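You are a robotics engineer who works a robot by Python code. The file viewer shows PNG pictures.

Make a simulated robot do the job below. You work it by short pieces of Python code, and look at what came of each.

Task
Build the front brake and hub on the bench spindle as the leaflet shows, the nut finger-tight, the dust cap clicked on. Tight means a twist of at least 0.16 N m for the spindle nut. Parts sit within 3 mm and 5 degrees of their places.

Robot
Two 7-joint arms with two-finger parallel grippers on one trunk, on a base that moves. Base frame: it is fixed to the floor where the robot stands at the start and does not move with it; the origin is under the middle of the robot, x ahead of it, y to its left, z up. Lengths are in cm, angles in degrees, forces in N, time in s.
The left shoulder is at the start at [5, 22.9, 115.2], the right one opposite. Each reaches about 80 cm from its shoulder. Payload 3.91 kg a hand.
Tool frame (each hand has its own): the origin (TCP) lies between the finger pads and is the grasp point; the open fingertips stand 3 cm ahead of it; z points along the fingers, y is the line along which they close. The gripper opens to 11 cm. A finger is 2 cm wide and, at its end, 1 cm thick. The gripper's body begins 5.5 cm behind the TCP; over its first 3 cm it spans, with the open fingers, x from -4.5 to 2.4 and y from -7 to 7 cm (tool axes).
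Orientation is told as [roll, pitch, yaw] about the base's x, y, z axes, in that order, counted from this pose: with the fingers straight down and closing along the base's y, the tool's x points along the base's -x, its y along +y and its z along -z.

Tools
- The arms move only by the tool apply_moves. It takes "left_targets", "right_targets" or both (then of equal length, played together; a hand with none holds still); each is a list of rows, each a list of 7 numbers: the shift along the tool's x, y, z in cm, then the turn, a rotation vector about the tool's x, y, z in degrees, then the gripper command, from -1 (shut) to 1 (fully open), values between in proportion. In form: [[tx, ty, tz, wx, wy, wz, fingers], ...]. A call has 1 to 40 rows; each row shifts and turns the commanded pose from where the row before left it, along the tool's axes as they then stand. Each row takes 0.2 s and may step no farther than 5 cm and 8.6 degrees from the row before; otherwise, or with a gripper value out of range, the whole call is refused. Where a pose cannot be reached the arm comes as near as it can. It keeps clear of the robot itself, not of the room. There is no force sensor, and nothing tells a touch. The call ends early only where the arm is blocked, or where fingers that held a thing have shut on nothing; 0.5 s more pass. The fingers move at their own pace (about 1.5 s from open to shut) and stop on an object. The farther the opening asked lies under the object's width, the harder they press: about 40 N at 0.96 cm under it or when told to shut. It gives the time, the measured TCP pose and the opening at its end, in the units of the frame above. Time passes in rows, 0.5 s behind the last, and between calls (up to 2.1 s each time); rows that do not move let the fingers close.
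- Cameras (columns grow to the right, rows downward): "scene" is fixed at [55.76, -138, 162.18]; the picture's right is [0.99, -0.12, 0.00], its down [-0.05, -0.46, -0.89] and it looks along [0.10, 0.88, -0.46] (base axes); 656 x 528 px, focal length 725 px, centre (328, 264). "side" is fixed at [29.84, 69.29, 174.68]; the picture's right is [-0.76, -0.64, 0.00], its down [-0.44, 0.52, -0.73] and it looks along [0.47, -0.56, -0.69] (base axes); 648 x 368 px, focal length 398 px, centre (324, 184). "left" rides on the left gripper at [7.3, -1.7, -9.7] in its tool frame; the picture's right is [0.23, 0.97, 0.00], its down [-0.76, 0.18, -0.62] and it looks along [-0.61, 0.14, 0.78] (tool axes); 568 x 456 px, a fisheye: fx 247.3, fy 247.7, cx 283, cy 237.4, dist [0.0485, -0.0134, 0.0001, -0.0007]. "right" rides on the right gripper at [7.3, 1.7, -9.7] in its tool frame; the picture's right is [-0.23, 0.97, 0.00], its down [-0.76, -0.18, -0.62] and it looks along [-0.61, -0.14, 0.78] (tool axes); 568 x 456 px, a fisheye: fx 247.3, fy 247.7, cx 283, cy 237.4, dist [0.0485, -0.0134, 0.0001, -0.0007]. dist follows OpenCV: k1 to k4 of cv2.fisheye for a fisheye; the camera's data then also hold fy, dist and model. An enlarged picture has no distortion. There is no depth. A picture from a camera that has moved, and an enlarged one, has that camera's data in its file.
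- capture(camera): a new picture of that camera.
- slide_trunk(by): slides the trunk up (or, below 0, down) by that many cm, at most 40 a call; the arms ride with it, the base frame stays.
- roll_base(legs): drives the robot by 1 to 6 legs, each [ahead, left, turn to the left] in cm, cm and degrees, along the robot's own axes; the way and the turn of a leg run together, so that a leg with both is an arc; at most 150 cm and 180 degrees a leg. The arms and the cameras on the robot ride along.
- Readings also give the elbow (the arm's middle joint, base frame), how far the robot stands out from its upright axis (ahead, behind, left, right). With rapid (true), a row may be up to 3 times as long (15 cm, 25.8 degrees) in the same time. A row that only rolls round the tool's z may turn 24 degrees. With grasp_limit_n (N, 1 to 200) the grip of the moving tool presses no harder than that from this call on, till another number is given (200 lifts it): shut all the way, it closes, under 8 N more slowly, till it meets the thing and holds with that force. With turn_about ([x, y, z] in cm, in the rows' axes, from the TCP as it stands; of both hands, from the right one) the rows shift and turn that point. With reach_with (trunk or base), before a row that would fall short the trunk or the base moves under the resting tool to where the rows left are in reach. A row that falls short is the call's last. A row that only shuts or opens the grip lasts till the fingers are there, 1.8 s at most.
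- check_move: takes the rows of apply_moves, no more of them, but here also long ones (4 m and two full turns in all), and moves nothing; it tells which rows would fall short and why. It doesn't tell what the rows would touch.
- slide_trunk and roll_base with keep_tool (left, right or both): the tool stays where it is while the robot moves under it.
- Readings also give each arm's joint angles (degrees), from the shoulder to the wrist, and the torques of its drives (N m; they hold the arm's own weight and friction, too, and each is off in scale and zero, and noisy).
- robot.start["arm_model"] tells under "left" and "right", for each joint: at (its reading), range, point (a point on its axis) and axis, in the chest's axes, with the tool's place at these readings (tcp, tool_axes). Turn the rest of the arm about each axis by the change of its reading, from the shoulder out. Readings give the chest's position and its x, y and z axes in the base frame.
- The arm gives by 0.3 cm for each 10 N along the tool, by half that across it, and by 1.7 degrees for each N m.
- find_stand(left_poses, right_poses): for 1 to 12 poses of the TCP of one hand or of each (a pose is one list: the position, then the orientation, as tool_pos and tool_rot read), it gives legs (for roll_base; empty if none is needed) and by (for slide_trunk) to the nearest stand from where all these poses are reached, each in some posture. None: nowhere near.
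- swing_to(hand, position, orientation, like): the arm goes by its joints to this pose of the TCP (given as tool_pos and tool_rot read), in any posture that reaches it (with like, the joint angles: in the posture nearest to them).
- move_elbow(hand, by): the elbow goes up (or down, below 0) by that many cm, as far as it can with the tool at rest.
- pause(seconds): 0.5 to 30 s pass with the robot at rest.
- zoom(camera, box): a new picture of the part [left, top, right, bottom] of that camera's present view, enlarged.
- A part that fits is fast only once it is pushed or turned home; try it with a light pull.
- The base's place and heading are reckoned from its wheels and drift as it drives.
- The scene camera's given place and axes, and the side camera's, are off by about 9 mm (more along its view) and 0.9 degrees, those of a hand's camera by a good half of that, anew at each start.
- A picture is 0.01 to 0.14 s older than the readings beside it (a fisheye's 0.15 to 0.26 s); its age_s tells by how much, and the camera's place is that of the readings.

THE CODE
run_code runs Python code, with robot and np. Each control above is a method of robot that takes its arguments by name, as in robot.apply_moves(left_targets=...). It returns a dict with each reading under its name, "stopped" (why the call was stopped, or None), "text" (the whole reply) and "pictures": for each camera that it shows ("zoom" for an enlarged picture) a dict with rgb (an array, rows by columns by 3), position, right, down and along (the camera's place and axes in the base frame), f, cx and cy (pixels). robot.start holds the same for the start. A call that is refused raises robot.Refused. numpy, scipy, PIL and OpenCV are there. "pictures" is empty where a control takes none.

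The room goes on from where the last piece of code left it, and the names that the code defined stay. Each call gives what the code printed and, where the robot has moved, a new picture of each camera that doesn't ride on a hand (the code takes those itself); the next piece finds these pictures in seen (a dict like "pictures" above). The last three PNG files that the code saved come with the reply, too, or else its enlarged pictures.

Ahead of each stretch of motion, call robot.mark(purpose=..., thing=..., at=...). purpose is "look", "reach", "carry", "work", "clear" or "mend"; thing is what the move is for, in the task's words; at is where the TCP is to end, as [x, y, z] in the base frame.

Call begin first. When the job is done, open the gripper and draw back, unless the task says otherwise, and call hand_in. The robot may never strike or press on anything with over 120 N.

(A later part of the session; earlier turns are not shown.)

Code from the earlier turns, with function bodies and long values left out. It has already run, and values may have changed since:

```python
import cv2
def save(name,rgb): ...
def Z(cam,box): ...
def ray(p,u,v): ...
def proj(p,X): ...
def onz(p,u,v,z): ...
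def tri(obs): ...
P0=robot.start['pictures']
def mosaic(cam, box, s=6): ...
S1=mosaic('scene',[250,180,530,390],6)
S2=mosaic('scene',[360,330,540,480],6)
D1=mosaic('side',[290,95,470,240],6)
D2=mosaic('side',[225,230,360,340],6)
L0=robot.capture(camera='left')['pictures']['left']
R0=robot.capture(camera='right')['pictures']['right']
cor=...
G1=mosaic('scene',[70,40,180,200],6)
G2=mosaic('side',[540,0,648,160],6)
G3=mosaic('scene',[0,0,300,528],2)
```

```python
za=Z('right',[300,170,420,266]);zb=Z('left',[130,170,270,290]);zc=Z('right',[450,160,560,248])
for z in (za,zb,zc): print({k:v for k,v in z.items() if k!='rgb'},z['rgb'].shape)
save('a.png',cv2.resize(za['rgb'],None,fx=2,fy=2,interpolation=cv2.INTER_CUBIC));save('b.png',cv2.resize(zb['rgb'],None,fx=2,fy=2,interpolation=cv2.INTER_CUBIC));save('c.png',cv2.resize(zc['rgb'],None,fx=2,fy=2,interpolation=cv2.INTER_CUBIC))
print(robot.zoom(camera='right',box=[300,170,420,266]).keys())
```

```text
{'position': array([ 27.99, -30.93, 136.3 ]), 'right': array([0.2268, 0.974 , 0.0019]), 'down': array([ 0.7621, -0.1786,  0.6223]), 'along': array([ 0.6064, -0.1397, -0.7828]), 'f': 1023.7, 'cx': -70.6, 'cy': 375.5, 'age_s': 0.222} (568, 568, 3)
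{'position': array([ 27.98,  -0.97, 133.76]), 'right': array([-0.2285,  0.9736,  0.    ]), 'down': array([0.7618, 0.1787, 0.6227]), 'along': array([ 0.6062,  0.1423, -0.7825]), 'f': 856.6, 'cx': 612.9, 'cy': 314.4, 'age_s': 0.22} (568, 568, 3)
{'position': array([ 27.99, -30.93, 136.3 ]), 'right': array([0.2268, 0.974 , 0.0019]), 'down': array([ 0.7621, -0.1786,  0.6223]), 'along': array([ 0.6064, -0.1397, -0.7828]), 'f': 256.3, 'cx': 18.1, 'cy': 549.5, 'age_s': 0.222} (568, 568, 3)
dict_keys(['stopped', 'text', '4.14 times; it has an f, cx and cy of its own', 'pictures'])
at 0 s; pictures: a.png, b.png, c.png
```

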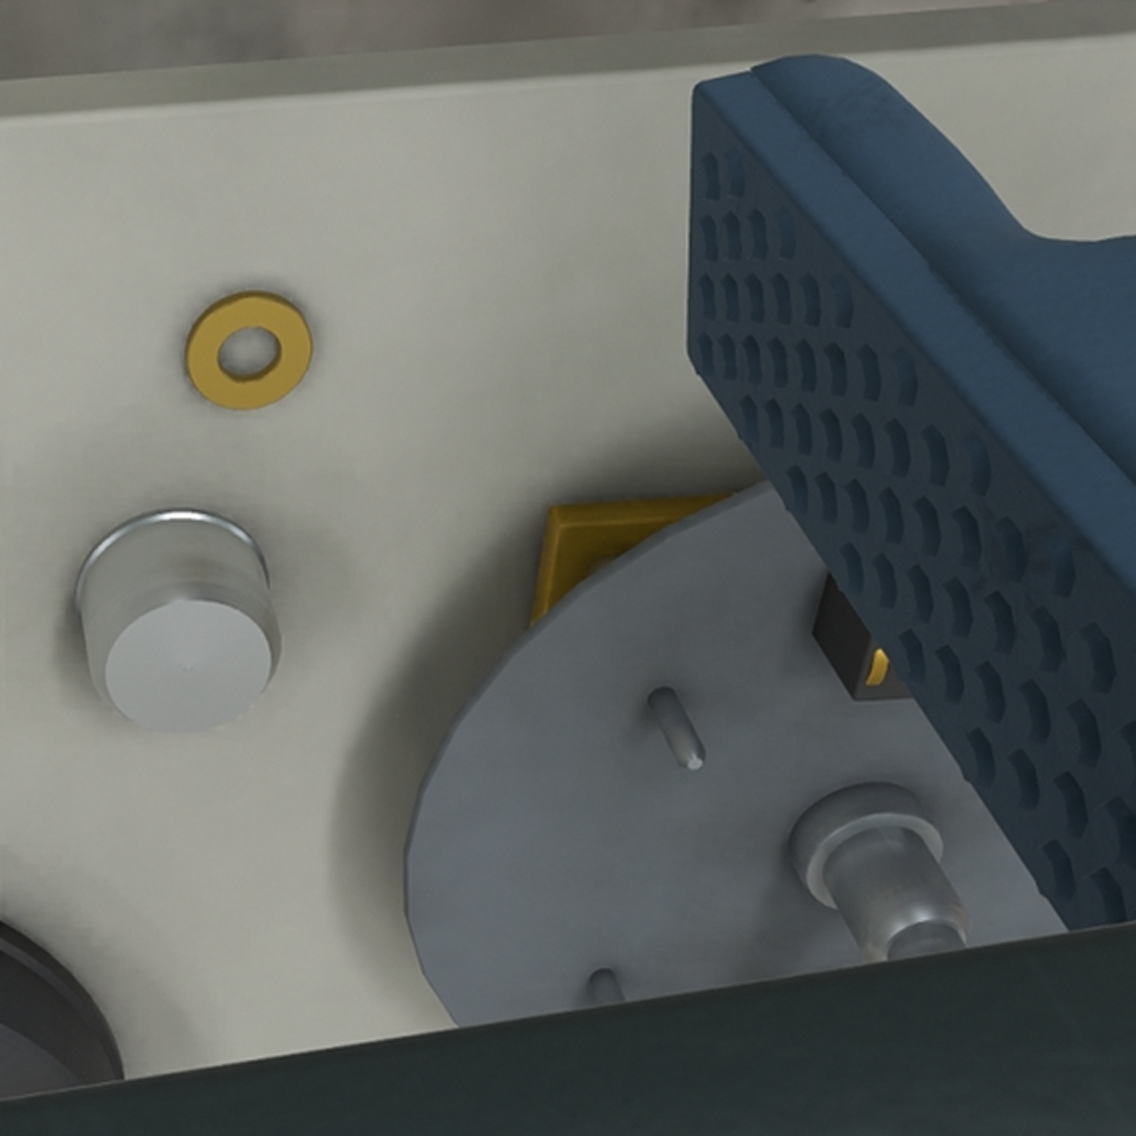

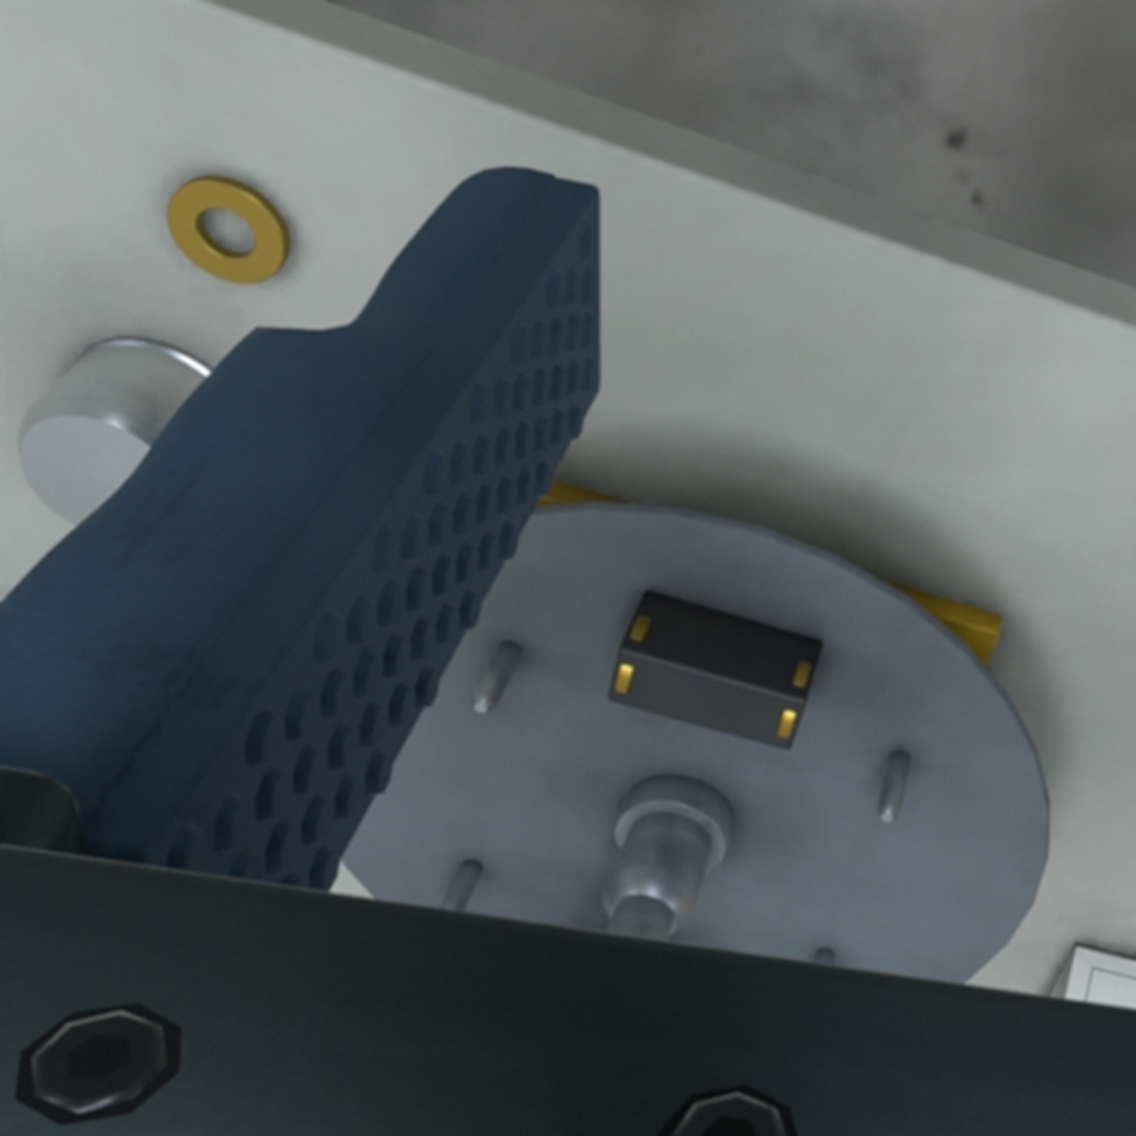

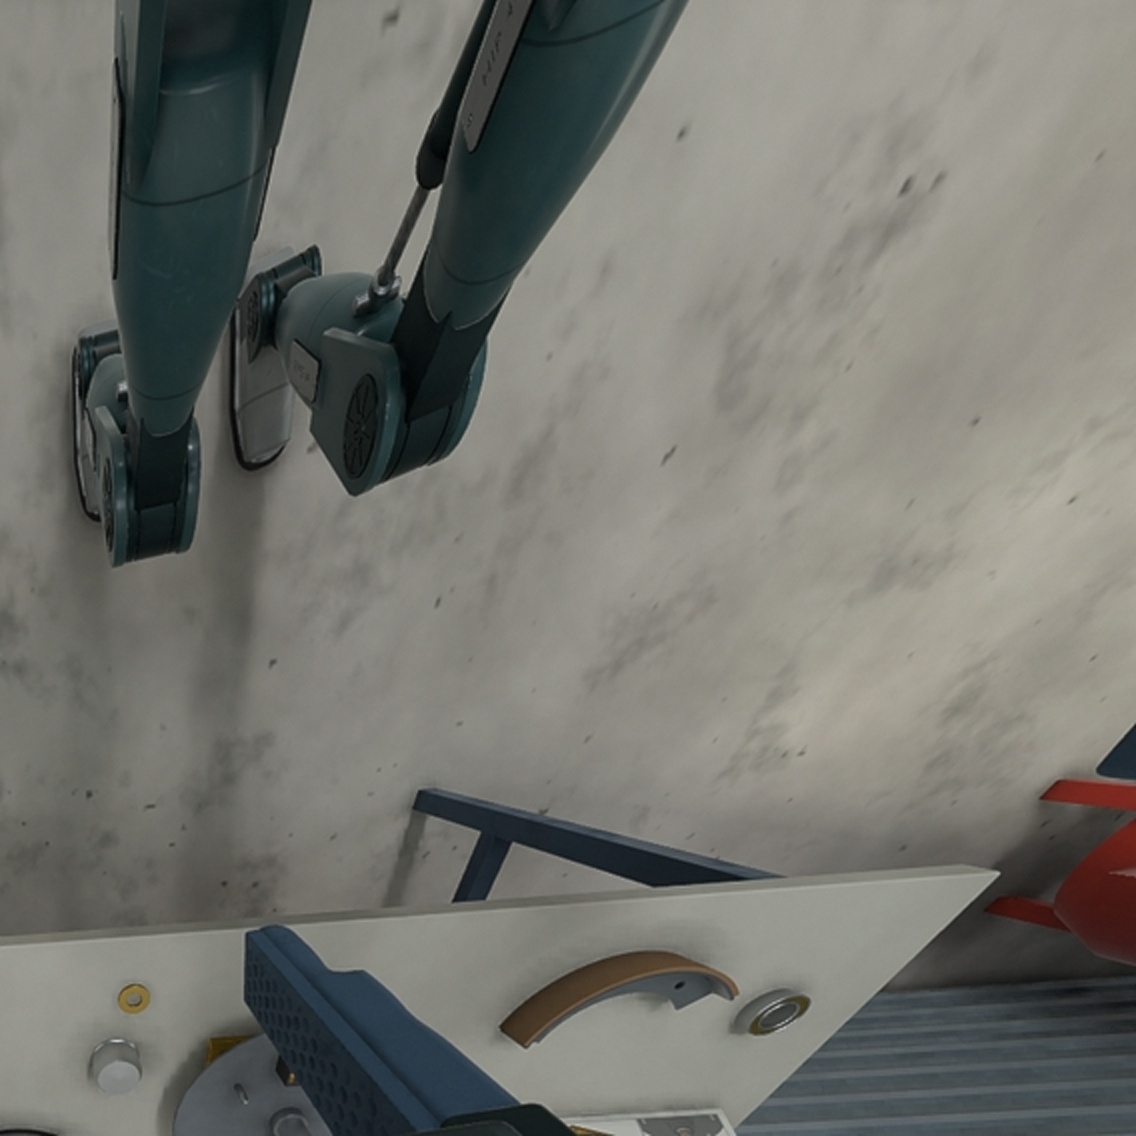

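```python
lib=r'''
import cv2, numpy as np
from PIL import Image
from scipy.spatial.transform import Rotation as Rot
from scipy.optimize import least_squares
from scipy.ndimage import map_coordinates, gaussian_filter
SIZE={'scene':(656,528),'side':(648,368),'left':(568,456),'right':(568,456)}
KD=[0.0485,-0.0134,0.0001,-0.0007]
def cam_px(cam,d):
    d=np.atleast_2d(d)
    if cam=='scene': return np.stack([328+725*d[:,0]/d[:,2],264+725*d[:,1]/d[:,2]],-1)
    if cam=='side': return np.stack([324+397.5*d[:,0]/d[:,2],184+397.5*d[:,1]/d[:,2]],-1)
    r=np.hypot(d[:,0],d[:,1]); th=np.arctan2(r,d[:,2]); k=KD
    s=th*(1+k[0]*th**2+k[1]*th**4+k[2]*th**6+k[3]*th**8)/np.maximum(r,1e-9)
    return np.stack([283+247.3*s*d[:,0],237.4+247.7*s*d[:,1]],-1)
def Rz(a): return Rot.from_euler('z',a,degrees=True).as_matrix()
def Rv(v): return Rot.from_rotvec(np.radians(v)).as_matrix()
R00=np.diag([-1.,1,-1])
def rpy2R(rpy): return Rot.from_euler('xyz',rpy,degrees=True).as_matrix()@R00
def R2rpy(R): return Rot.from_matrix(R@R00).as_euler('xyz',degrees=True)
def orth(R):
    u,s,vt=np.linalg.svd(R); return u@vt
PIV=np.array([75.,-10,0])
def stand_T(s):
    # world = R@(reading-PIV)+PIV+t
    R=Rz(s[2]); return R,PIV-R@PIV+np.array([s[0],s[1],0])
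def campose(v,cal=None,stands=None):
    cal=CAL if cal is None else cal; stands=STANDS if stands is None else stands
    c=cal[v['cam']]
    pos=v['pos0']+v['R0']@c[:3]; R=v['R0']@Rv(c[3:])
    if v['cam'] in('left','right'):
        Rs,ts=stand_T(stands[v['stand']]); pos=Rs@pos+ts; R=Rs@R
    return pos,R@v['Rv']
def vproj(v,X,cp=None):
    pos,R=campose(v) if cp is None else cp
    c=(np.atleast_2d(X)-pos)@R
    return np.stack([v['cx']+v['f']*c[:,0]/c[:,2],v['cy']+v['f']*c[:,1]/c[:,2]],-1)
def vray(v,u,w,cp=None):
    pos,R=campose(v) if cp is None else cp
    d=R@np.array([(u-v['cx'])/v['f'],(w-v['cy'])/v['f'],1]); return pos,d/np.linalg.norm(d)
def vonz(v,u,w,z):
    o,d=vray(v,u,w); return o+d*(z-o[2])/d[2]
def vtri(obs):
    A=np.zeros((3,3));b=np.zeros(3);rs=[]
    for p,u,v in obs:
        o,d=vray(p,u,v);M=np.eye(3)-np.outer(d,d);A+=M;b+=M@o;rs.append((o,M))
    X=np.linalg.solve(A,b)
    return X,np.round([np.linalg.norm(M@(X-o)) for o,M in rs],3)
def wrap(cam,p,Rv_=None):
    return dict(cam=cam,rgb=p['rgb'],f=p['f'],cx=p['cx'],cy=p['cy'],Rv=np.eye(3) if Rv_ is None else Rv_,pos0=np.array(p['position'],float),R0=orth(np.stack([p['right'],p['down'],p['along']],1)),stand=ST[0],pose=POSE[0])
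def view(cam,X,span,n=900,name=None,mag=None):
    """aimed pinhole view of world point X, span cm across"""
    W,H=SIZE[cam]
    z=robot.zoom(camera=cam,box=[W/2-50,H/2-50,W/2+50,H/2+50])['pictures']['zoom']
    v=wrap(cam,z); pos,R=campose(v)
    d=R.T@(np.array(X,float)-pos); dist=np.linalg.norm(d); d/=dist
    x=np.cross([0,1,0],d); x/=np.linalg.norm(x); y=np.cross(d,x)
    Rv_=np.stack([x,y,d],1); f=n*dist/span; c=(n-1)/2
    uu,vv=np.meshgrid(np.arange(n),np.arange(n))
    D=np.stack([(uu-c)/f,(vv-c)/f,np.ones((n,n))],-1).reshape(-1,3)@Rv_.T
    px=cam_px(cam,D)
    f0={'scene':725,'side':397.5}.get(cam,247.3)
    m=min(max(f/f0*1.3,1.5),6.0) if mag is None else mag
    hand=cam in('left','right')
    if hand: m=max(m,3.5)
    bw,bh=(W/m,W/m) if hand else (W/m,H/m)
    ok=(px[:,0]>0)&(px[:,0]<W)&(px[:,1]>0)&(px[:,1]<H)&(D[:,2]>0.2)
    out=np.zeros((n*n,3),np.uint8); best=np.zeros(n*n)
    if ok.any():
        lo=px[ok].min(0); hi=px[ok].max(0)
        def cs(a,b,w,L):
            k=max(1,int(np.ceil((b-a)/(w*0.9))))
            return np.clip(a+(np.arange(k)+.5)*(b-a)/k,w/2,L-w/2)
        for cy in cs(lo[1],hi[1],bh,H):
            for cx in cs(lo[0],hi[0],bw,W):
                if not (ok&(abs(px[:,0]-cx)<bw/2)&(abs(px[:,1]-cy)<bh/2)).any(): continue
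                try: z=robot.zoom(camera=cam,box=[float(cx-bw/2),float(cy-bh/2),float(cx+bw/2),float(cy+bh/2)])['pictures']['zoom']
                except robot.Refused as e: continue
                h_,w_=z['rgb'].shape[:2]
                mu=(z['cx']-PC+z['f']*D[:,0]/D[:,2]).astype(np.float32); mv=(z['cy']-PC+z['f']*D[:,1]/D[:,2]).astype(np.float32)
                im=cv2.remap(z['rgb'],mu.reshape(n,n),mv.reshape(n,n),cv2.INTER_CUBIC).reshape(-1,3)
                mg=np.minimum(np.minimum(mu,w_-1-mu),np.minimum(mv,h_-1-mv))
                sc=np.where((mg>1.5)&(D[:,2]>0.1),z['f']*(1+np.minimum(mg,60)/600),0)
                t=sc>best; out[t]=im[t]; best[t]=sc[t]
    v.update(rgb=out.reshape(n,n,3),f=f,cx=c,cy=c,Rv=Rv_)
    if name: V[name]=v
    return v
def show(fn,*ims,cols=None):
    ims=[i['rgb'] if isinstance(i,dict) else i for i in ims]
    h=max(i.shape[0] for i in ims)
    ims=[np.pad(i,((0,h-i.shape[0]),(0,0),(0,0))) for i in ims]
    Image.fromarray(np.hstack(ims)).save(fn)
def circ(c,r,n=120,a0=0,a1=360,R=np.eye(3)):
    a=np.radians(np.linspace(a0,a1,n)); return np.array(c,float)+(r*np.stack([np.cos(a),np.sin(a),0*a],-1))@R.T
def draw(v,curves=(),pts=(),im=None,col=(0,255,0),gamma=1.0):
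    im=(v['rgb'] if im is None else im).copy()
    if gamma!=1: im=(255*(im/255.)**gamma).astype(np.uint8)
    for c in curves:
        p=vproj(v,c); cv2.polylines(im,[np.round(p*16).astype(np.int32)],False,col,1,cv2.LINE_AA,4)
    for X in pts:
        p=vproj(v,X)[0]; cv2.drawMarker(im,(int(round(p[0])),int(round(p[1]))),(255,0,0),cv2.MARKER_CROSS,9,1)
    return im
'''
open('lib.py','w').write(lib)
exec(lib)
CAL={k:np.zeros(6) for k in SIZE};STANDS={0:np.zeros(3)};ST=[0];POSE=[0];V={};PC=0.5
# pixel-centre convention: compare a 2x and a 6x picture
a=view('scene',[75,-10,92],25,600,mag=1.5);b=view('scene',[75,-10,92],25,600,mag=6)
g=lambda v:cv2.GaussianBlur(cv2.cvtColor(v['rgb'],cv2.COLOR_RGB2GRAY).astype(np.float32),(0,0),3)
wm=np.eye(2,3,dtype=np.float32);print(cv2.findTransformECC(g(a),g(b),wm,cv2.MOTION_TRANSLATION),a['f']/725)
a=view('right',[62,-27,85],15,600,mag=3.5);b=view('right',[62,-27,85],15,600,mag=10)
wm=np.eye(2,3,dtype=np.float32);print(cv2.findTransformECC(g(a),g(b),wm,cv2.MOTION_TRANSLATION),a['f']/247)
show('a.png',a,b)
```

```text
(0.9955564243071032, array([[ 1.        ,  0.        , -0.101247  ],
       [ 0.        ,  1.        , -0.08308537]], dtype=float32)) 4.874128387095299
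(0.9771384633302123, array([[ 1.        ,  0.        , -0.26177195],
       [ 0.        ,  1.        , -0.7714762 ]], dtype=float32)) 9.987866559222022
at 0 s; pictures: a.png
```

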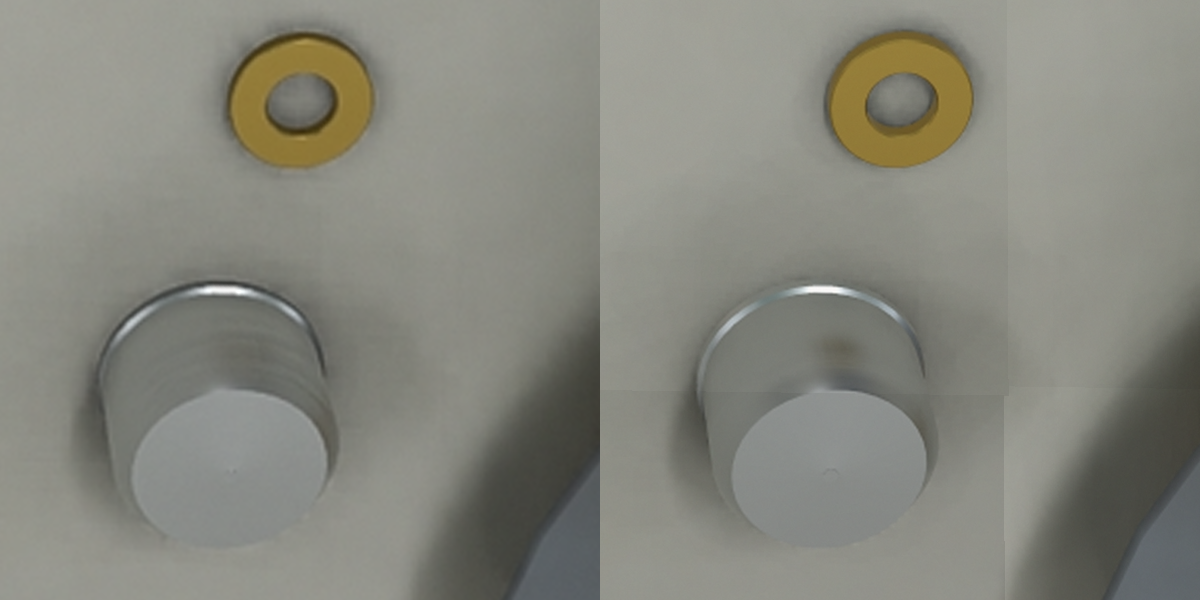

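```python
RD=[robot.start]
def toolT(hand,rd=None,stand=None):
    rd=RD[-1] if rd is None else rd
    Rs,ts=stand_T(STANDS[ST[0] if stand is None else stand])
    return Rs@np.array(rd[hand+'_tool_pos'])+ts,Rs@rpy2R(rd[hand+'_tool_rot'])
for h in('left','right'):
    p,R=toolT(h)
    v=view(h,p+R@[0,0,1.5],17,1400,name=h+'_f0')
    cur=[]
    for s in(-1,1):
        cur.append(p+np.array([[1,s*5.5,-5],[1,s*5.5,3],[-1,s*5.5,3],[-1,s*5.5,-5]])@R.T)
    show(h+'.png',draw(v,cur,gamma=0.7)[300:1300])
    print(R.T@(v['pos0']-p),R.T@v['R0'])
v=view('scene',[35.3,-25,124],18,900,name='scene_f0')
cur=[]
for h in('left','right'):
    p,R=toolT(h)
    for s in(-6.5,5.5):
        cur.append(p+np.array([[1,s,-5],[1,s,3],[-1,s,3],[-1,s,-5]])@R.T)
show('a.png',draw(v,cur,gamma=0.7))
```

```text
[ 7.29279888 -1.5972741  -9.77      ] [[ 2.26762173e-01 -7.62099162e-01 -6.06451799e-01]
 [ 9.73950161e-01  1.77413122e-01  1.41229135e-01]
 [-3.80983882e-05 -6.22679253e-01  7.82477186e-01]]
[ 7.29        1.62308527 -9.69284758] [[-0.22676702 -0.76212519 -0.60641728]
 [ 0.97394249 -0.17972776 -0.13832553]
 [-0.00356865 -0.62198323  0.78302243]]
at 0 s; pictures: left.png, right.png, a.png
```

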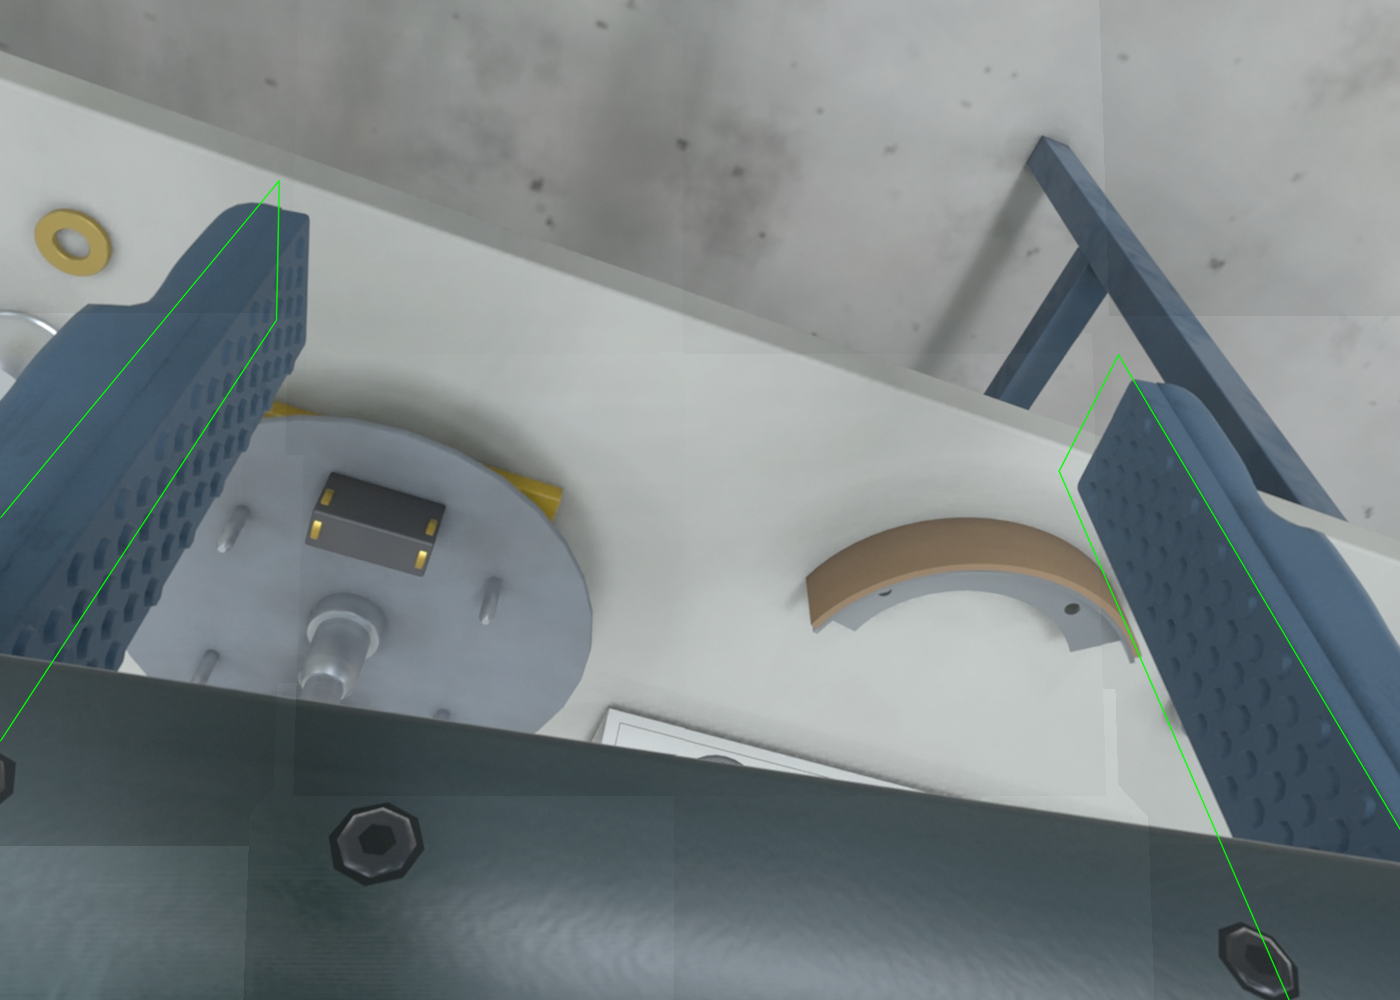

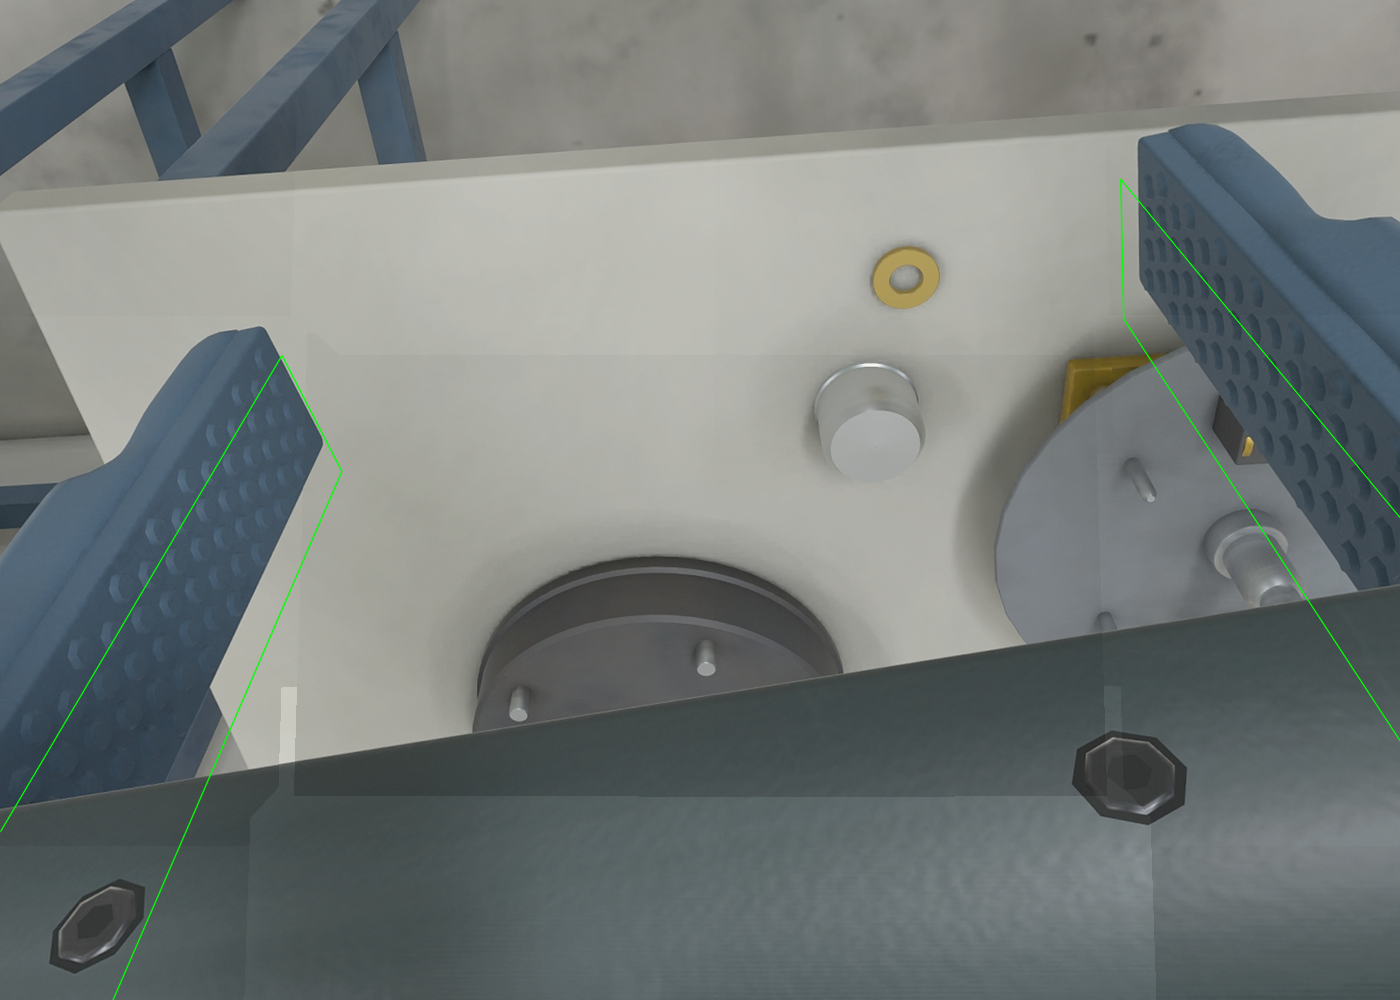

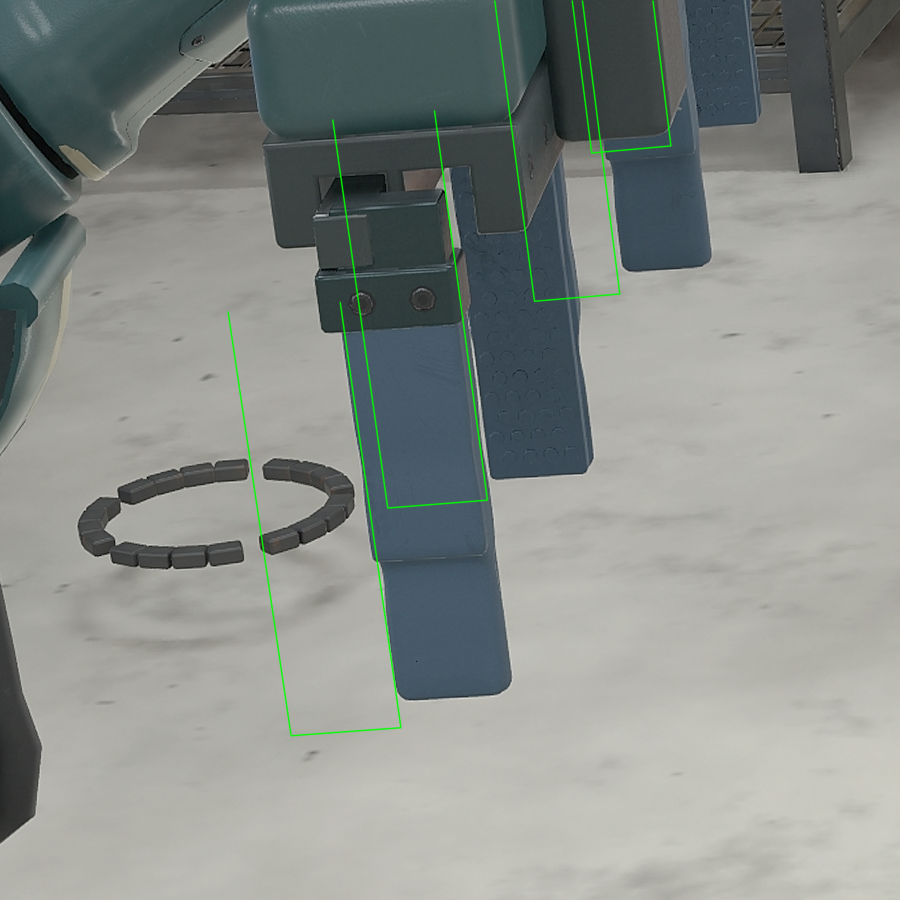

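```python
def ortho(v,x0,x1,y0,y1,z,s):
    xs=np.arange(x1,x0,-1/s); ys=np.arange(y1,y0,-1/s)
    YY,XX=np.meshgrid(ys,xs)
    p=vproj(v,np.stack([XX,YY,0*XX+z],-1).reshape(-1,3)).astype(np.float32).reshape(*XX.shape,2)
    return cv2.remap(v['rgb'],p[...,0],p[...,1],cv2.INTER_CUBIC)
view('left',[55,10,0],220,2000,name='left_fl',mag=5);view('right',[55,10,0],220,2000,name='right_fl',mag=5)
view('scene',[40,70,0],110,1500,name='scene_fl');view('side',[55,-35,0],140,1500,name='side_fl')
ims=[ortho(V[c+'_fl'],10,110,-90,130,0,5) for c in('left','right','scene','side')]
save('a.png',np.vstack(ims))
```

```text
at 0 s; pictures: a.png
```

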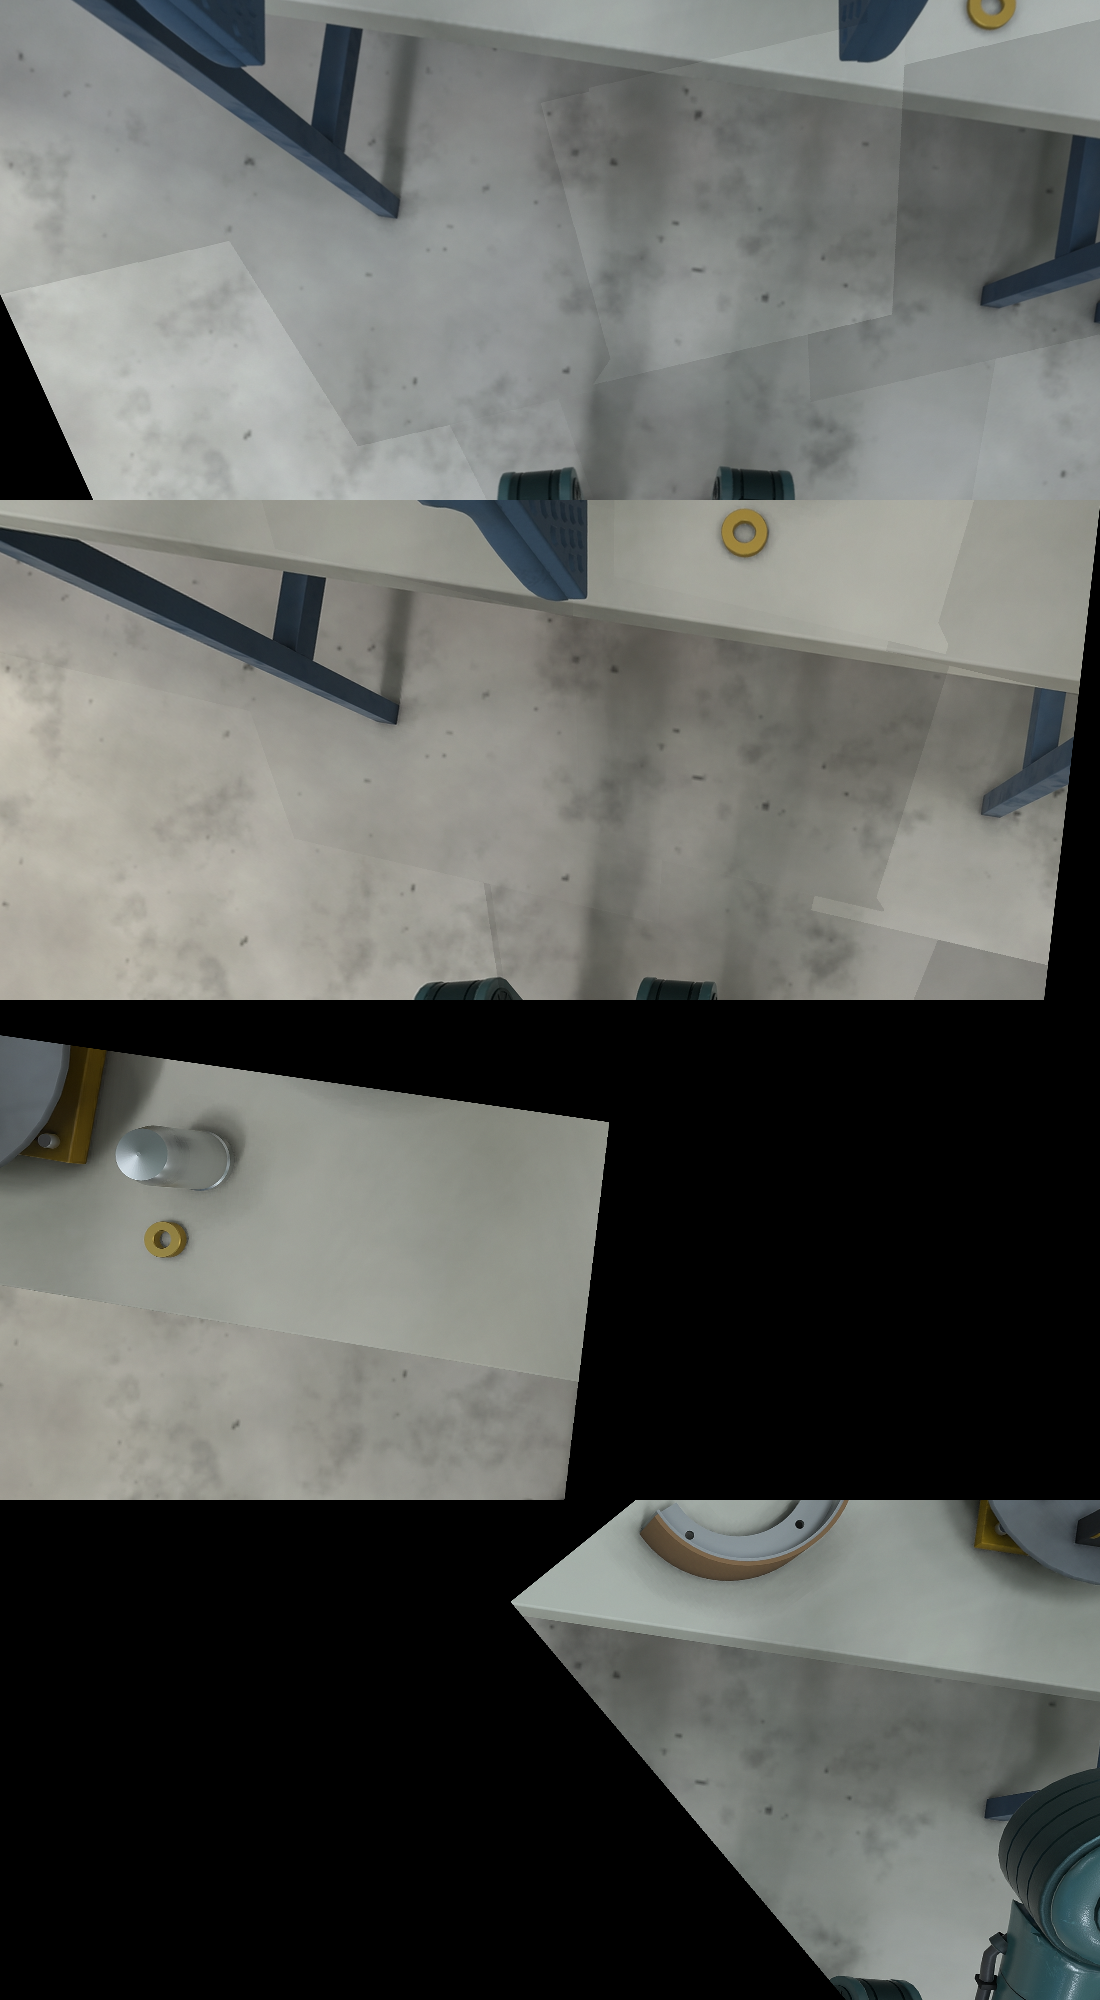

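```python
lib2=r'''
def solve(P,blocks,fixed=(),iters=8,verbose=True,cov=False):
    keys=[];[keys.append(k) for b in blocks for k in b[0] if k not in keys and k not in fixed]
    off={};n=0
    for k in keys: P[k]=np.atleast_1d(np.array(P[k],float)); off[k]=n; n+=len(P[k])
    for it in range(iters):
        Hh=np.eye(n)*1e-6; g=np.zeros(n); tot=0; m=0
        for b in blocks:
            ks,fn=b[0],b[1]
            vals=[P[k] for k in ks]; r0=np.ravel(fn(*vals)); cols=[];idx=[]
            for i,k in enumerate(ks):
                if k in fixed: continue
                for j in range(len(P[k])):
                    vv=list(vals); a=vals[i].copy(); a[j]+=1e-5; vv[i]=a
                    cols.append((np.ravel(fn(*vv))-r0)/1e-5); idx.append(off[k]+j)
            if not cols: continue
            J=np.stack(cols,1); w=np.minimum(1,2.5/np.maximum(abs(r0),1e-9))
            Hh[np.ix_(idx,idx)]+=J.T@(J*w[:,None]); g[idx]+=J.T@(w*r0); tot+=(w*r0**2).sum(); m+=len(r0)
        dx=-np.linalg.solve(Hh,g)
        for k in keys: P[k]=P[k]+dx[off[k]:off[k]+len(P[k])]
        if abs(dx).max()<2e-4: break
    if verbose: print('chi2',round(tot,1),'res',m,'par',n,'it',it)
    C=np.linalg.inv(Hh); sd=np.sqrt(np.diag(C))
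    return {k:sd[off[k]:off[k]+len(P[k])] for k in keys}
def fRv(v):
    return cv2.Rodrigues(np.radians(np.asarray(v,float)))[0]
Rv=fRv
def Rz(a):
    c,s=np.cos(np.radians(a)),np.sin(np.radians(a)); return np.array([[c,-s,0],[s,c,0],[0,0,1.]])
MOUNT={'left':(np.array([7.3,-1.7,-9.7]),orth(np.array([[0.2268,-0.7621,-0.6065],[0.974,0.1775,0.1412],[0,-0.6227,0.7825]]))),
       'right':(np.array([7.3,1.7,-9.7]),orth(np.array([[-0.2268,-0.7621,-0.6065],[0.974,-0.1775,-0.1412],[0,-0.6227,0.7825]])))}
def vtool0(v):
    m,Rm=MOUNT[v['cam']]; R=v['R0']@Rm.T; return v['pos0']-R@m,R
def camkeys(v):
    if v['cam'] in('left','right'):
        k=('nz',v['cam'],v['pose']); P.setdefault(k,np.zeros(6)); return [('cal',v['cam']),('st',v['stand']),k]
    return [('cal',v['cam'])]
def toolpose_(v,st,nz):
    p,R=vtool0(v); Rs,ts=stand_T(st)
    return Rs@(p+nz[:3])+ts,Rs@Rv(nz[3:])@R
def camintool(cam,c):
    m,Rm=MOUNT[cam]; return m+Rm@c[:3],Rm@Rv(c[3:])
def cp_(v,c,st=None,nz=None):
    if st is None: return v['pos0']+v['R0']@c[:3],v['R0']@Rv(c[3:])@v['Rv']
    p,R=toolpose_(v,st,nz); m,Rm=camintool(v['cam'],c)
    return p+R@m,R@Rm@v['Rv']
def campose(v): return cp_(v,*[P[k] for k in camkeys(v)])
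def vtool(v):
    k=camkeys(v); return toolpose_(v,P[k[1]],P[k[2]])
def b_pt(v,uv,keys,fn,sig,tag=''):
    ck=camkeys(v); uv=np.array(uv,float); n=len(ck)
    return (ck+list(keys),lambda *a:(vproj(v,fn(*a[n:]),cp_(v,*a[:n]))-uv)/sig,tag)
def b_tool(v,uv,keys,fn,sig,tag=''):
    uv=np.array(uv,float)
    def f(c,*a):
        m,Rm=camintool(v['cam'],c); return (vproj(v,fn(*a),(m,Rm@v['Rv']))-uv)/sig
    return ([('cal',v['cam'])]+list(keys),f,tag)
def b_toolseen(v,hv,uv,keys,fn,sig,tag=''):
    k=camkeys(hv)[1:]
    def f(st,nz,*a):
        p,R=toolpose_(hv,st,nz); return p+np.array(fn(*a))@R.T
    return b_pt(v,uv,k+list(keys),f,sig,tag)
def b_prior(k,mu,sig): 
    mu=np.array(mu,float);sig=np.array(sig,float)
    return ([k],lambda x:(x-mu)/sig,'prior'+str(k))
def priors(blocks):
    out=[];ks={k for b in blocks for k in b[0]}
    for k in ks:
        if k[0]=='cal': out.append(b_prior(k,np.zeros(6),[.35]*3+[.35]*3 if k[1] in MOUNT else [.6,.6,1,.6,.6,.6]))
        if k[0]=='nz': out.append(b_prior(k,NZ0.get(k,np.zeros(6)),[.04]*3+[.08]*3))
        if k[0]=='st': out.append(b_prior(k,np.zeros(3),[1e-3]*3 if k[1]==0 else [2,2,2]))
    return out
def report(blocks,th=2.5):
    for b in blocks:
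        r=np.ravel(b[1](*[P[k] for k in b[0]]))
        if np.sqrt((r**2).mean())>th or (len(r)<8 and abs(r).max()>th): print('  ',b[2],r.round(1) if len(r)<8 else np.sqrt((r**2).mean()).round(1))
def toolT(hand,rd=None,stand=None):
    rd=RD[-1] if rd is None else rd
    Rs,ts=stand_T(P[('st',ST[0] if stand is None else stand)])
    return Rs@np.array(rd[hand+'_tool_pos'])+ts,Rs@rpy2R(rd[hand+'_tool_rot'])
'''
open('lib2.py','w').write(lib2);exec(lib2)
NZ0={}
P={('cal',k):np.zeros(6) for k in SIZE};P[('st',0)]=np.zeros(3)
for n_,c,p in(('S1','scene',S1),('S2','scene',S2),('D1','side',D1),('D2','side',D2)):
    V[n_]=wrap(c,p);V[n_]['cx']-=.5;V[n_]['cy']-=.5
for n_,c,p in(('za','right',za),('zb','left',zb),('zc','right',zc)):
    v=wrap(c,p);v.update(f=2*p['f'],cx=2*p['cx']-.5,cy=2*p['cy']-.5,rgb=cv2.resize(p['rgb'],None,fx=2,fy=2));V[n_]=v
B=[]
# floor spots
spots=[(247,434),(415,381),(566,370),(698,269),(765,298),(824,259),(613,161),(676,223),(249,161),(227,228),(1063,474),(840,440),(200,470),(500,440),(140,400),(880,320),(540,216),(430,236)]
hp=lambda im:(lambda g:cv2.GaussianBlur(g,(0,0),1.2)-cv2.GaussianBlur(g,(0,0),6))(cv2.cvtColor(im,cv2.COLOR_RGB2GRAY).astype(np.float32))
G=[hp(i) for i in ims]
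for i,(u,w) in enumerate(spots):
    T=G[0][w-20:w+21,u-20:u+21]
    obs=[('left',u,w)]
    for c,g_ in zip(('right','scene','side'),G[1:]):
        gp=np.pad(g_,50)
        res=cv2.matchTemplate(gp[w+50-42:w+50+43,u+50-42:u+50+43],T,cv2.TM_CCOEFF_NORMED)
        _,mx,_,(a,b)=cv2.minMaxLoc(res)
        if mx>0.8 and 0<a<44 and 0<b<44:
            da=.5*(res[b,a-1]-res[b,a+1])/(res[b,a-1]-2*mx+res[b,a+1]);db=.5*(res[b-1,a]-res[b+1,a])/(res[b-1,a]-2*mx+res[b+1,a])
            obs.append((c,u+a+da-22,w+b+db-22))
    print(i,[o[0] for o in obs],end=';')
    if len(obs)<2: continue
    k=('fl',i);P[k]=np.array([110-w/5,130-u/5])
    for c,a,b in obs:
        v=V[c+'_fl'];uv=vproj(v,[110-b/5,130-a/5,0])[0]
        B.append(b_pt(v,uv,[k,'zfl'],lambda x,z:[x[0],x[1],z[0]],v['f']*0.0004,f'floor{i}{c}'))
P['zfl']=np.zeros(1);B.append(b_prior('zfl',[0],[.2]))
def addpt(name,obs,sig=1.5):
    k=('pt',name)
    if k not in P: P[k]=vtri([(V[n],u,w) for n,u,w in obs])[0]
    for n,u,w in obs: B.append(b_pt(V[n],(u,w),[k],lambda x:x,sig,name+':'+n))
addpt('tip',[('S1',632,339),('D1',559,377)])
addpt('pinNL',[('S1',470,474),('D1',535,628),('zb',887,815)])
addpt('pinFL',[('S1',788,483),('D1',374,512)])
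addpt('pinNR',[('S1',451,660),('D1',715,504),('zb',481,707),('za',695,763)])
addpt('cap',[('S1',391,990),('D1',879,462),('za',189,666)])
addpt('washer',[('S1',138,1049),('D1',967,601),('za',249,354),('zb',227,231)])
addpt('hub',[('S2',541,263),('D1',727,125)])
addpt('s1',[('S2',518,106),('D1',607,212)])
addpt('s2',[('S2',179,226),('D1',810,241),('right_f0',706,968)])
addpt('s3',[('S2',315,495),('D1',887,146),('right_f0',518,1015)])
addpt('s4',[('S2',790,529),('D1',741,66)])
addpt('s5',[('S2',885,272),('D1',575,103)])
addpt('Bh1',[('S1',1327,646),('D1',125,426)])
addpt('Ah1',[('S1',331,253),('D2',517.5,380.5),('left_f0',1072,909)])
addpt('brgI',[('S1',467,138),('D2',164,516),('zc',780,1014)])
P['zstud']=np.array([90.]);P['zpin']=np.array([92.])
for i in range(1,6): B.append(([('pt','s%d'%i),'zstud'],lambda x,z:(x[2]-z)/0.01,'lvl'))
for n in('NL','FL','NR'): B.append(([('pt','pin'+n),'zpin'],lambda x,z:(x[2]-z)/0.01,'lvl'))
# fingertips
P['fing']=np.array([1.,5.5,3.]);B.append(b_prior('fing',[1,5.5,3],[.1,.03,.05]))
for n,uv,sx,sy in(('left_f0',(310,511),1,-1),('left_f0',(306,646),-1,-1),('left_f0',(1134,677),1,1),('left_f0',(1077,788),-1,1),('right_f0',(265,624),1,-1),('right_f0',(324,742),-1,-1),('right_f0',(1138,436),1,1),('right_f0',(1140,582),-1,1)):
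    B.append(b_tool(V[n],uv,['fing'],lambda f,sx=sx,sy=sy:f*[sx,sy,1],3,'fing'+n))
for h,uv,y in(('right',(455,697),-6.2),('right',(541,476),5.5),('left',(667,269),-6.2)):
    B.append(b_toolseen(V['scene_f0'],V[h+'_f0'],uv,['fing'],lambda f,y=y:[0,y,f[2]],3,'fingscene'))
sd=solve(P,B+priors(B));report(B)
np.set_printoptions(suppress=True,precision=3,linewidth=150)
for k in P:
    if k[0]!='fl': print(k,P[k].round(2),sd.get(k,np.zeros(1)).round(2))
```

```text
0 ['left', 'right', 'scene'];1 ['left', 'right', 'scene'];2 ['left', 'right'];3 ['left', 'right'];4 ['left', 'right', 'side'];5 ['left', 'right', 'side'];6 ['left', 'right', 'side'];7 ['left', 'right', 'side'];8 ['left'];9 ['left'];10 ['left'];11 ['left', 'right'];12 ['left', 'right', 'scene'];13 ['left', 'scene'];14 ['left', 'right', 'scene'];15 ['left'];16 ['left', 'right', 'side'];17 ['left', 'right'];chi2 171.9 res 227 par 118 it 7
   floor16side [ 31.7 -13.8]
('cal', 'scene') [-0.42  0.45 -2.55 -0.01 -0.34 -0.67] [0.22 0.16 0.24 0.07 0.1  0.11]
('cal', 'side') [ 0.17  0.05 -0.32  0.51 -0.31  0.77] [0.25 0.19 0.24 0.1  0.12 0.1 ]
('cal', 'left') [-0.16 -0.2  -0.48 -0.03 -0.22  0.27] [0.04 0.05 0.08 0.13 0.13 0.1 ]
('cal', 'right') [ 0.04  0.3   0.52 -0.29 -0.11  0.01] [0.04 0.05 0.08 0.13 0.11 0.1 ]
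('st', 0) [0. 0. 0.] [0. 0. 0.]
('nz', 'left', 0) [-0.02 -0.04  0.03  0.   -0.   -0.02] [0.04 0.04 0.04 0.08 0.08 0.07]
('nz', 'right', 0) [ 0.02  0.04 -0.03  0.02 -0.01 -0.  ] [0.04 0.04 0.04 0.08 0.08 0.07]
zfl [-0.04] [0.18]
('pt', 'tip') [ 75.07 -10.84 100.98] [0.1  0.12 0.12]
('pt', 'pinNL') [70.52 -3.32 92.31] [0.11 0.1  0.11]
('pt', 'pinFL') [81.69 -5.1  92.32] [0.12 0.13 0.11]
('pt', 'pinNR') [ 68.47 -16.62  92.32] [0.1  0.09 0.11]
('pt', 'cap') [ 65.23 -29.62  88.17] [0.11 0.09 0.11]
('pt', 'washer') [ 57.59 -26.49  84.41] [0.1  0.08 0.1 ]
('pt', 'hub') [ 85.72 -46.82  92.8 ] [0.13 0.15 0.15]
('pt', 's1') [ 87.82 -36.74  90.97] [0.13 0.14 0.14]
('pt', 's2') [ 76.81 -41.69  90.97] [0.12 0.12 0.13]
('pt', 's3') [ 78.13 -53.65  90.97] [0.13 0.12 0.14]
('pt', 's4') [ 89.93 -56.13  90.97] [0.15 0.14 0.14]
('pt', 's5') [ 95.94 -45.7   90.97] [0.15 0.15 0.14]
('pt', 'Bh1') [101.22  -7.64  86.07] [0.15 0.16 0.16]
('pt', 'Ah1') [68.18 29.95 86.13] [0.14 0.14 0.13]
('pt', 'brgI') [75.47 43.52 85.53] [0.16 0.17 0.14]
zstud [90.97] [0.14]
zpin [92.32] [0.11]
fing [0.99 5.55 3.  ] [0.02 0.02 0.05]
at 0 s; pictures: none, as the robot has not moved
```

```python
B=[b for b in B if not b[2].startswith('floor16')]
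sd=solve(P,B+priors(B));report(B)
sp=P[('pt','tip')]
a=view('scene',[sp[0],sp[1],95],14,1000,name='sc_sp',mag=10);b=view('side',[sp[0],sp[1],95],14,1000,name='sd_sp',mag=10)
def ruler(v,c,zs,r=0,im=None):
    im=draw(v,im=im)
    pos,R=campose(v);d=pos-np.array([c[0],c[1],pos[2]]);d/=np.linalg.norm(d)
    for z in zs:
        p=vproj(v,np.array([c[0],c[1],z])+r*d)[0].round().astype(int)
        cv2.line(im,(p[0]-6,p[1]),(p[0]+6,p[1]),(255,0,0),1);cv2.putText(im,'%g'%z,(p[0]+8,p[1]+4),0,.4,(255,255,0),1)
    return im
prof=[(2,89),(2,90.2),(1.5,90.2),(1.5,93.4),(1,94.2),(1,98.5),(.8,98.9),(.8,100.6),(.6,101)]
show('a.png',*[ruler(v,sp,np.arange(88,102),im=draw(v,[circ([sp[0],sp[1],z],r) for r,z in prof]))[:,250:750] for v in(a,b)])
v=V['S1']
for n,u,w,z in(('nut',1426,158,85.2),('brgO',1427,278,85.4),('seal',1503,426,84.6),('tblFL',191,76,84),('tblBL',1602,112,84),('tblF',0,745,84),('leafbase',1311,557,84.3),('leafbase2',1199,141,84.3)): print(n,vonz(v,u,w,z))
sc=wrap('scene',P0['scene']);sdv=wrap('side',P0['side'])
print('leaf top R',vtri([(sc,461,165),(sdv,288,122)]),'leaf top L',vtri([(sc,443,112),(sdv,148.5,190)]),'bot L',vtri([(sc,381.5,200),(sdv,203.5,291)]),vonz(sdv,323,213,84.3))
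print([vonz(sdv,u,w,84) for u,w in((126,220),(401,82),(298,358),(495,188))])
a=view('scene',vonz(v,1426,165,84.8),6,600,name='sc_nut',mag=12);b=view('scene',vonz(v,1427,290,84.8),6,600,name='sc_brgO',mag=12);c=view('scene',vonz(v,1503,430,84.5),6,600,name='sc_seal',mag=12)
show('b.png',a,b,c)
```

```text
chi2 44.9 res 221 par 116 it 3
nut [119.088  37.645  85.2  ]
brgO [114.982  24.351  85.4  ]
seal [114.315  11.728  84.6  ]
tblFL [63.474 55.726 84.   ]
tblBL [130.158  45.074  84.   ]
tblF [53.466 -6.729 84.   ]
leafbase [103.607   2.06   84.3  ]
leafbase2 [109.844  42.651  84.3  ]
leaf top R (array([ 99.63 ,   2.841, 110.326]), array([0.059, 0.059])) leaf top L (array([106.141,  44.194, 110.042]), array([0.002, 0.002])) bot L (array([91.082, 46.523, 84.484]), array([0.013, 0.013])) [84.817  5.469 84.3  ]
[array([130.364,  45.96 ,  84.   ]), array([110.127, -81.208,  84.   ]), array([60.405, 43.597, 84.   ]), array([ 48.132, -39.268,  84.   ])]
at 0 s; pictures: a.png, b.png
```

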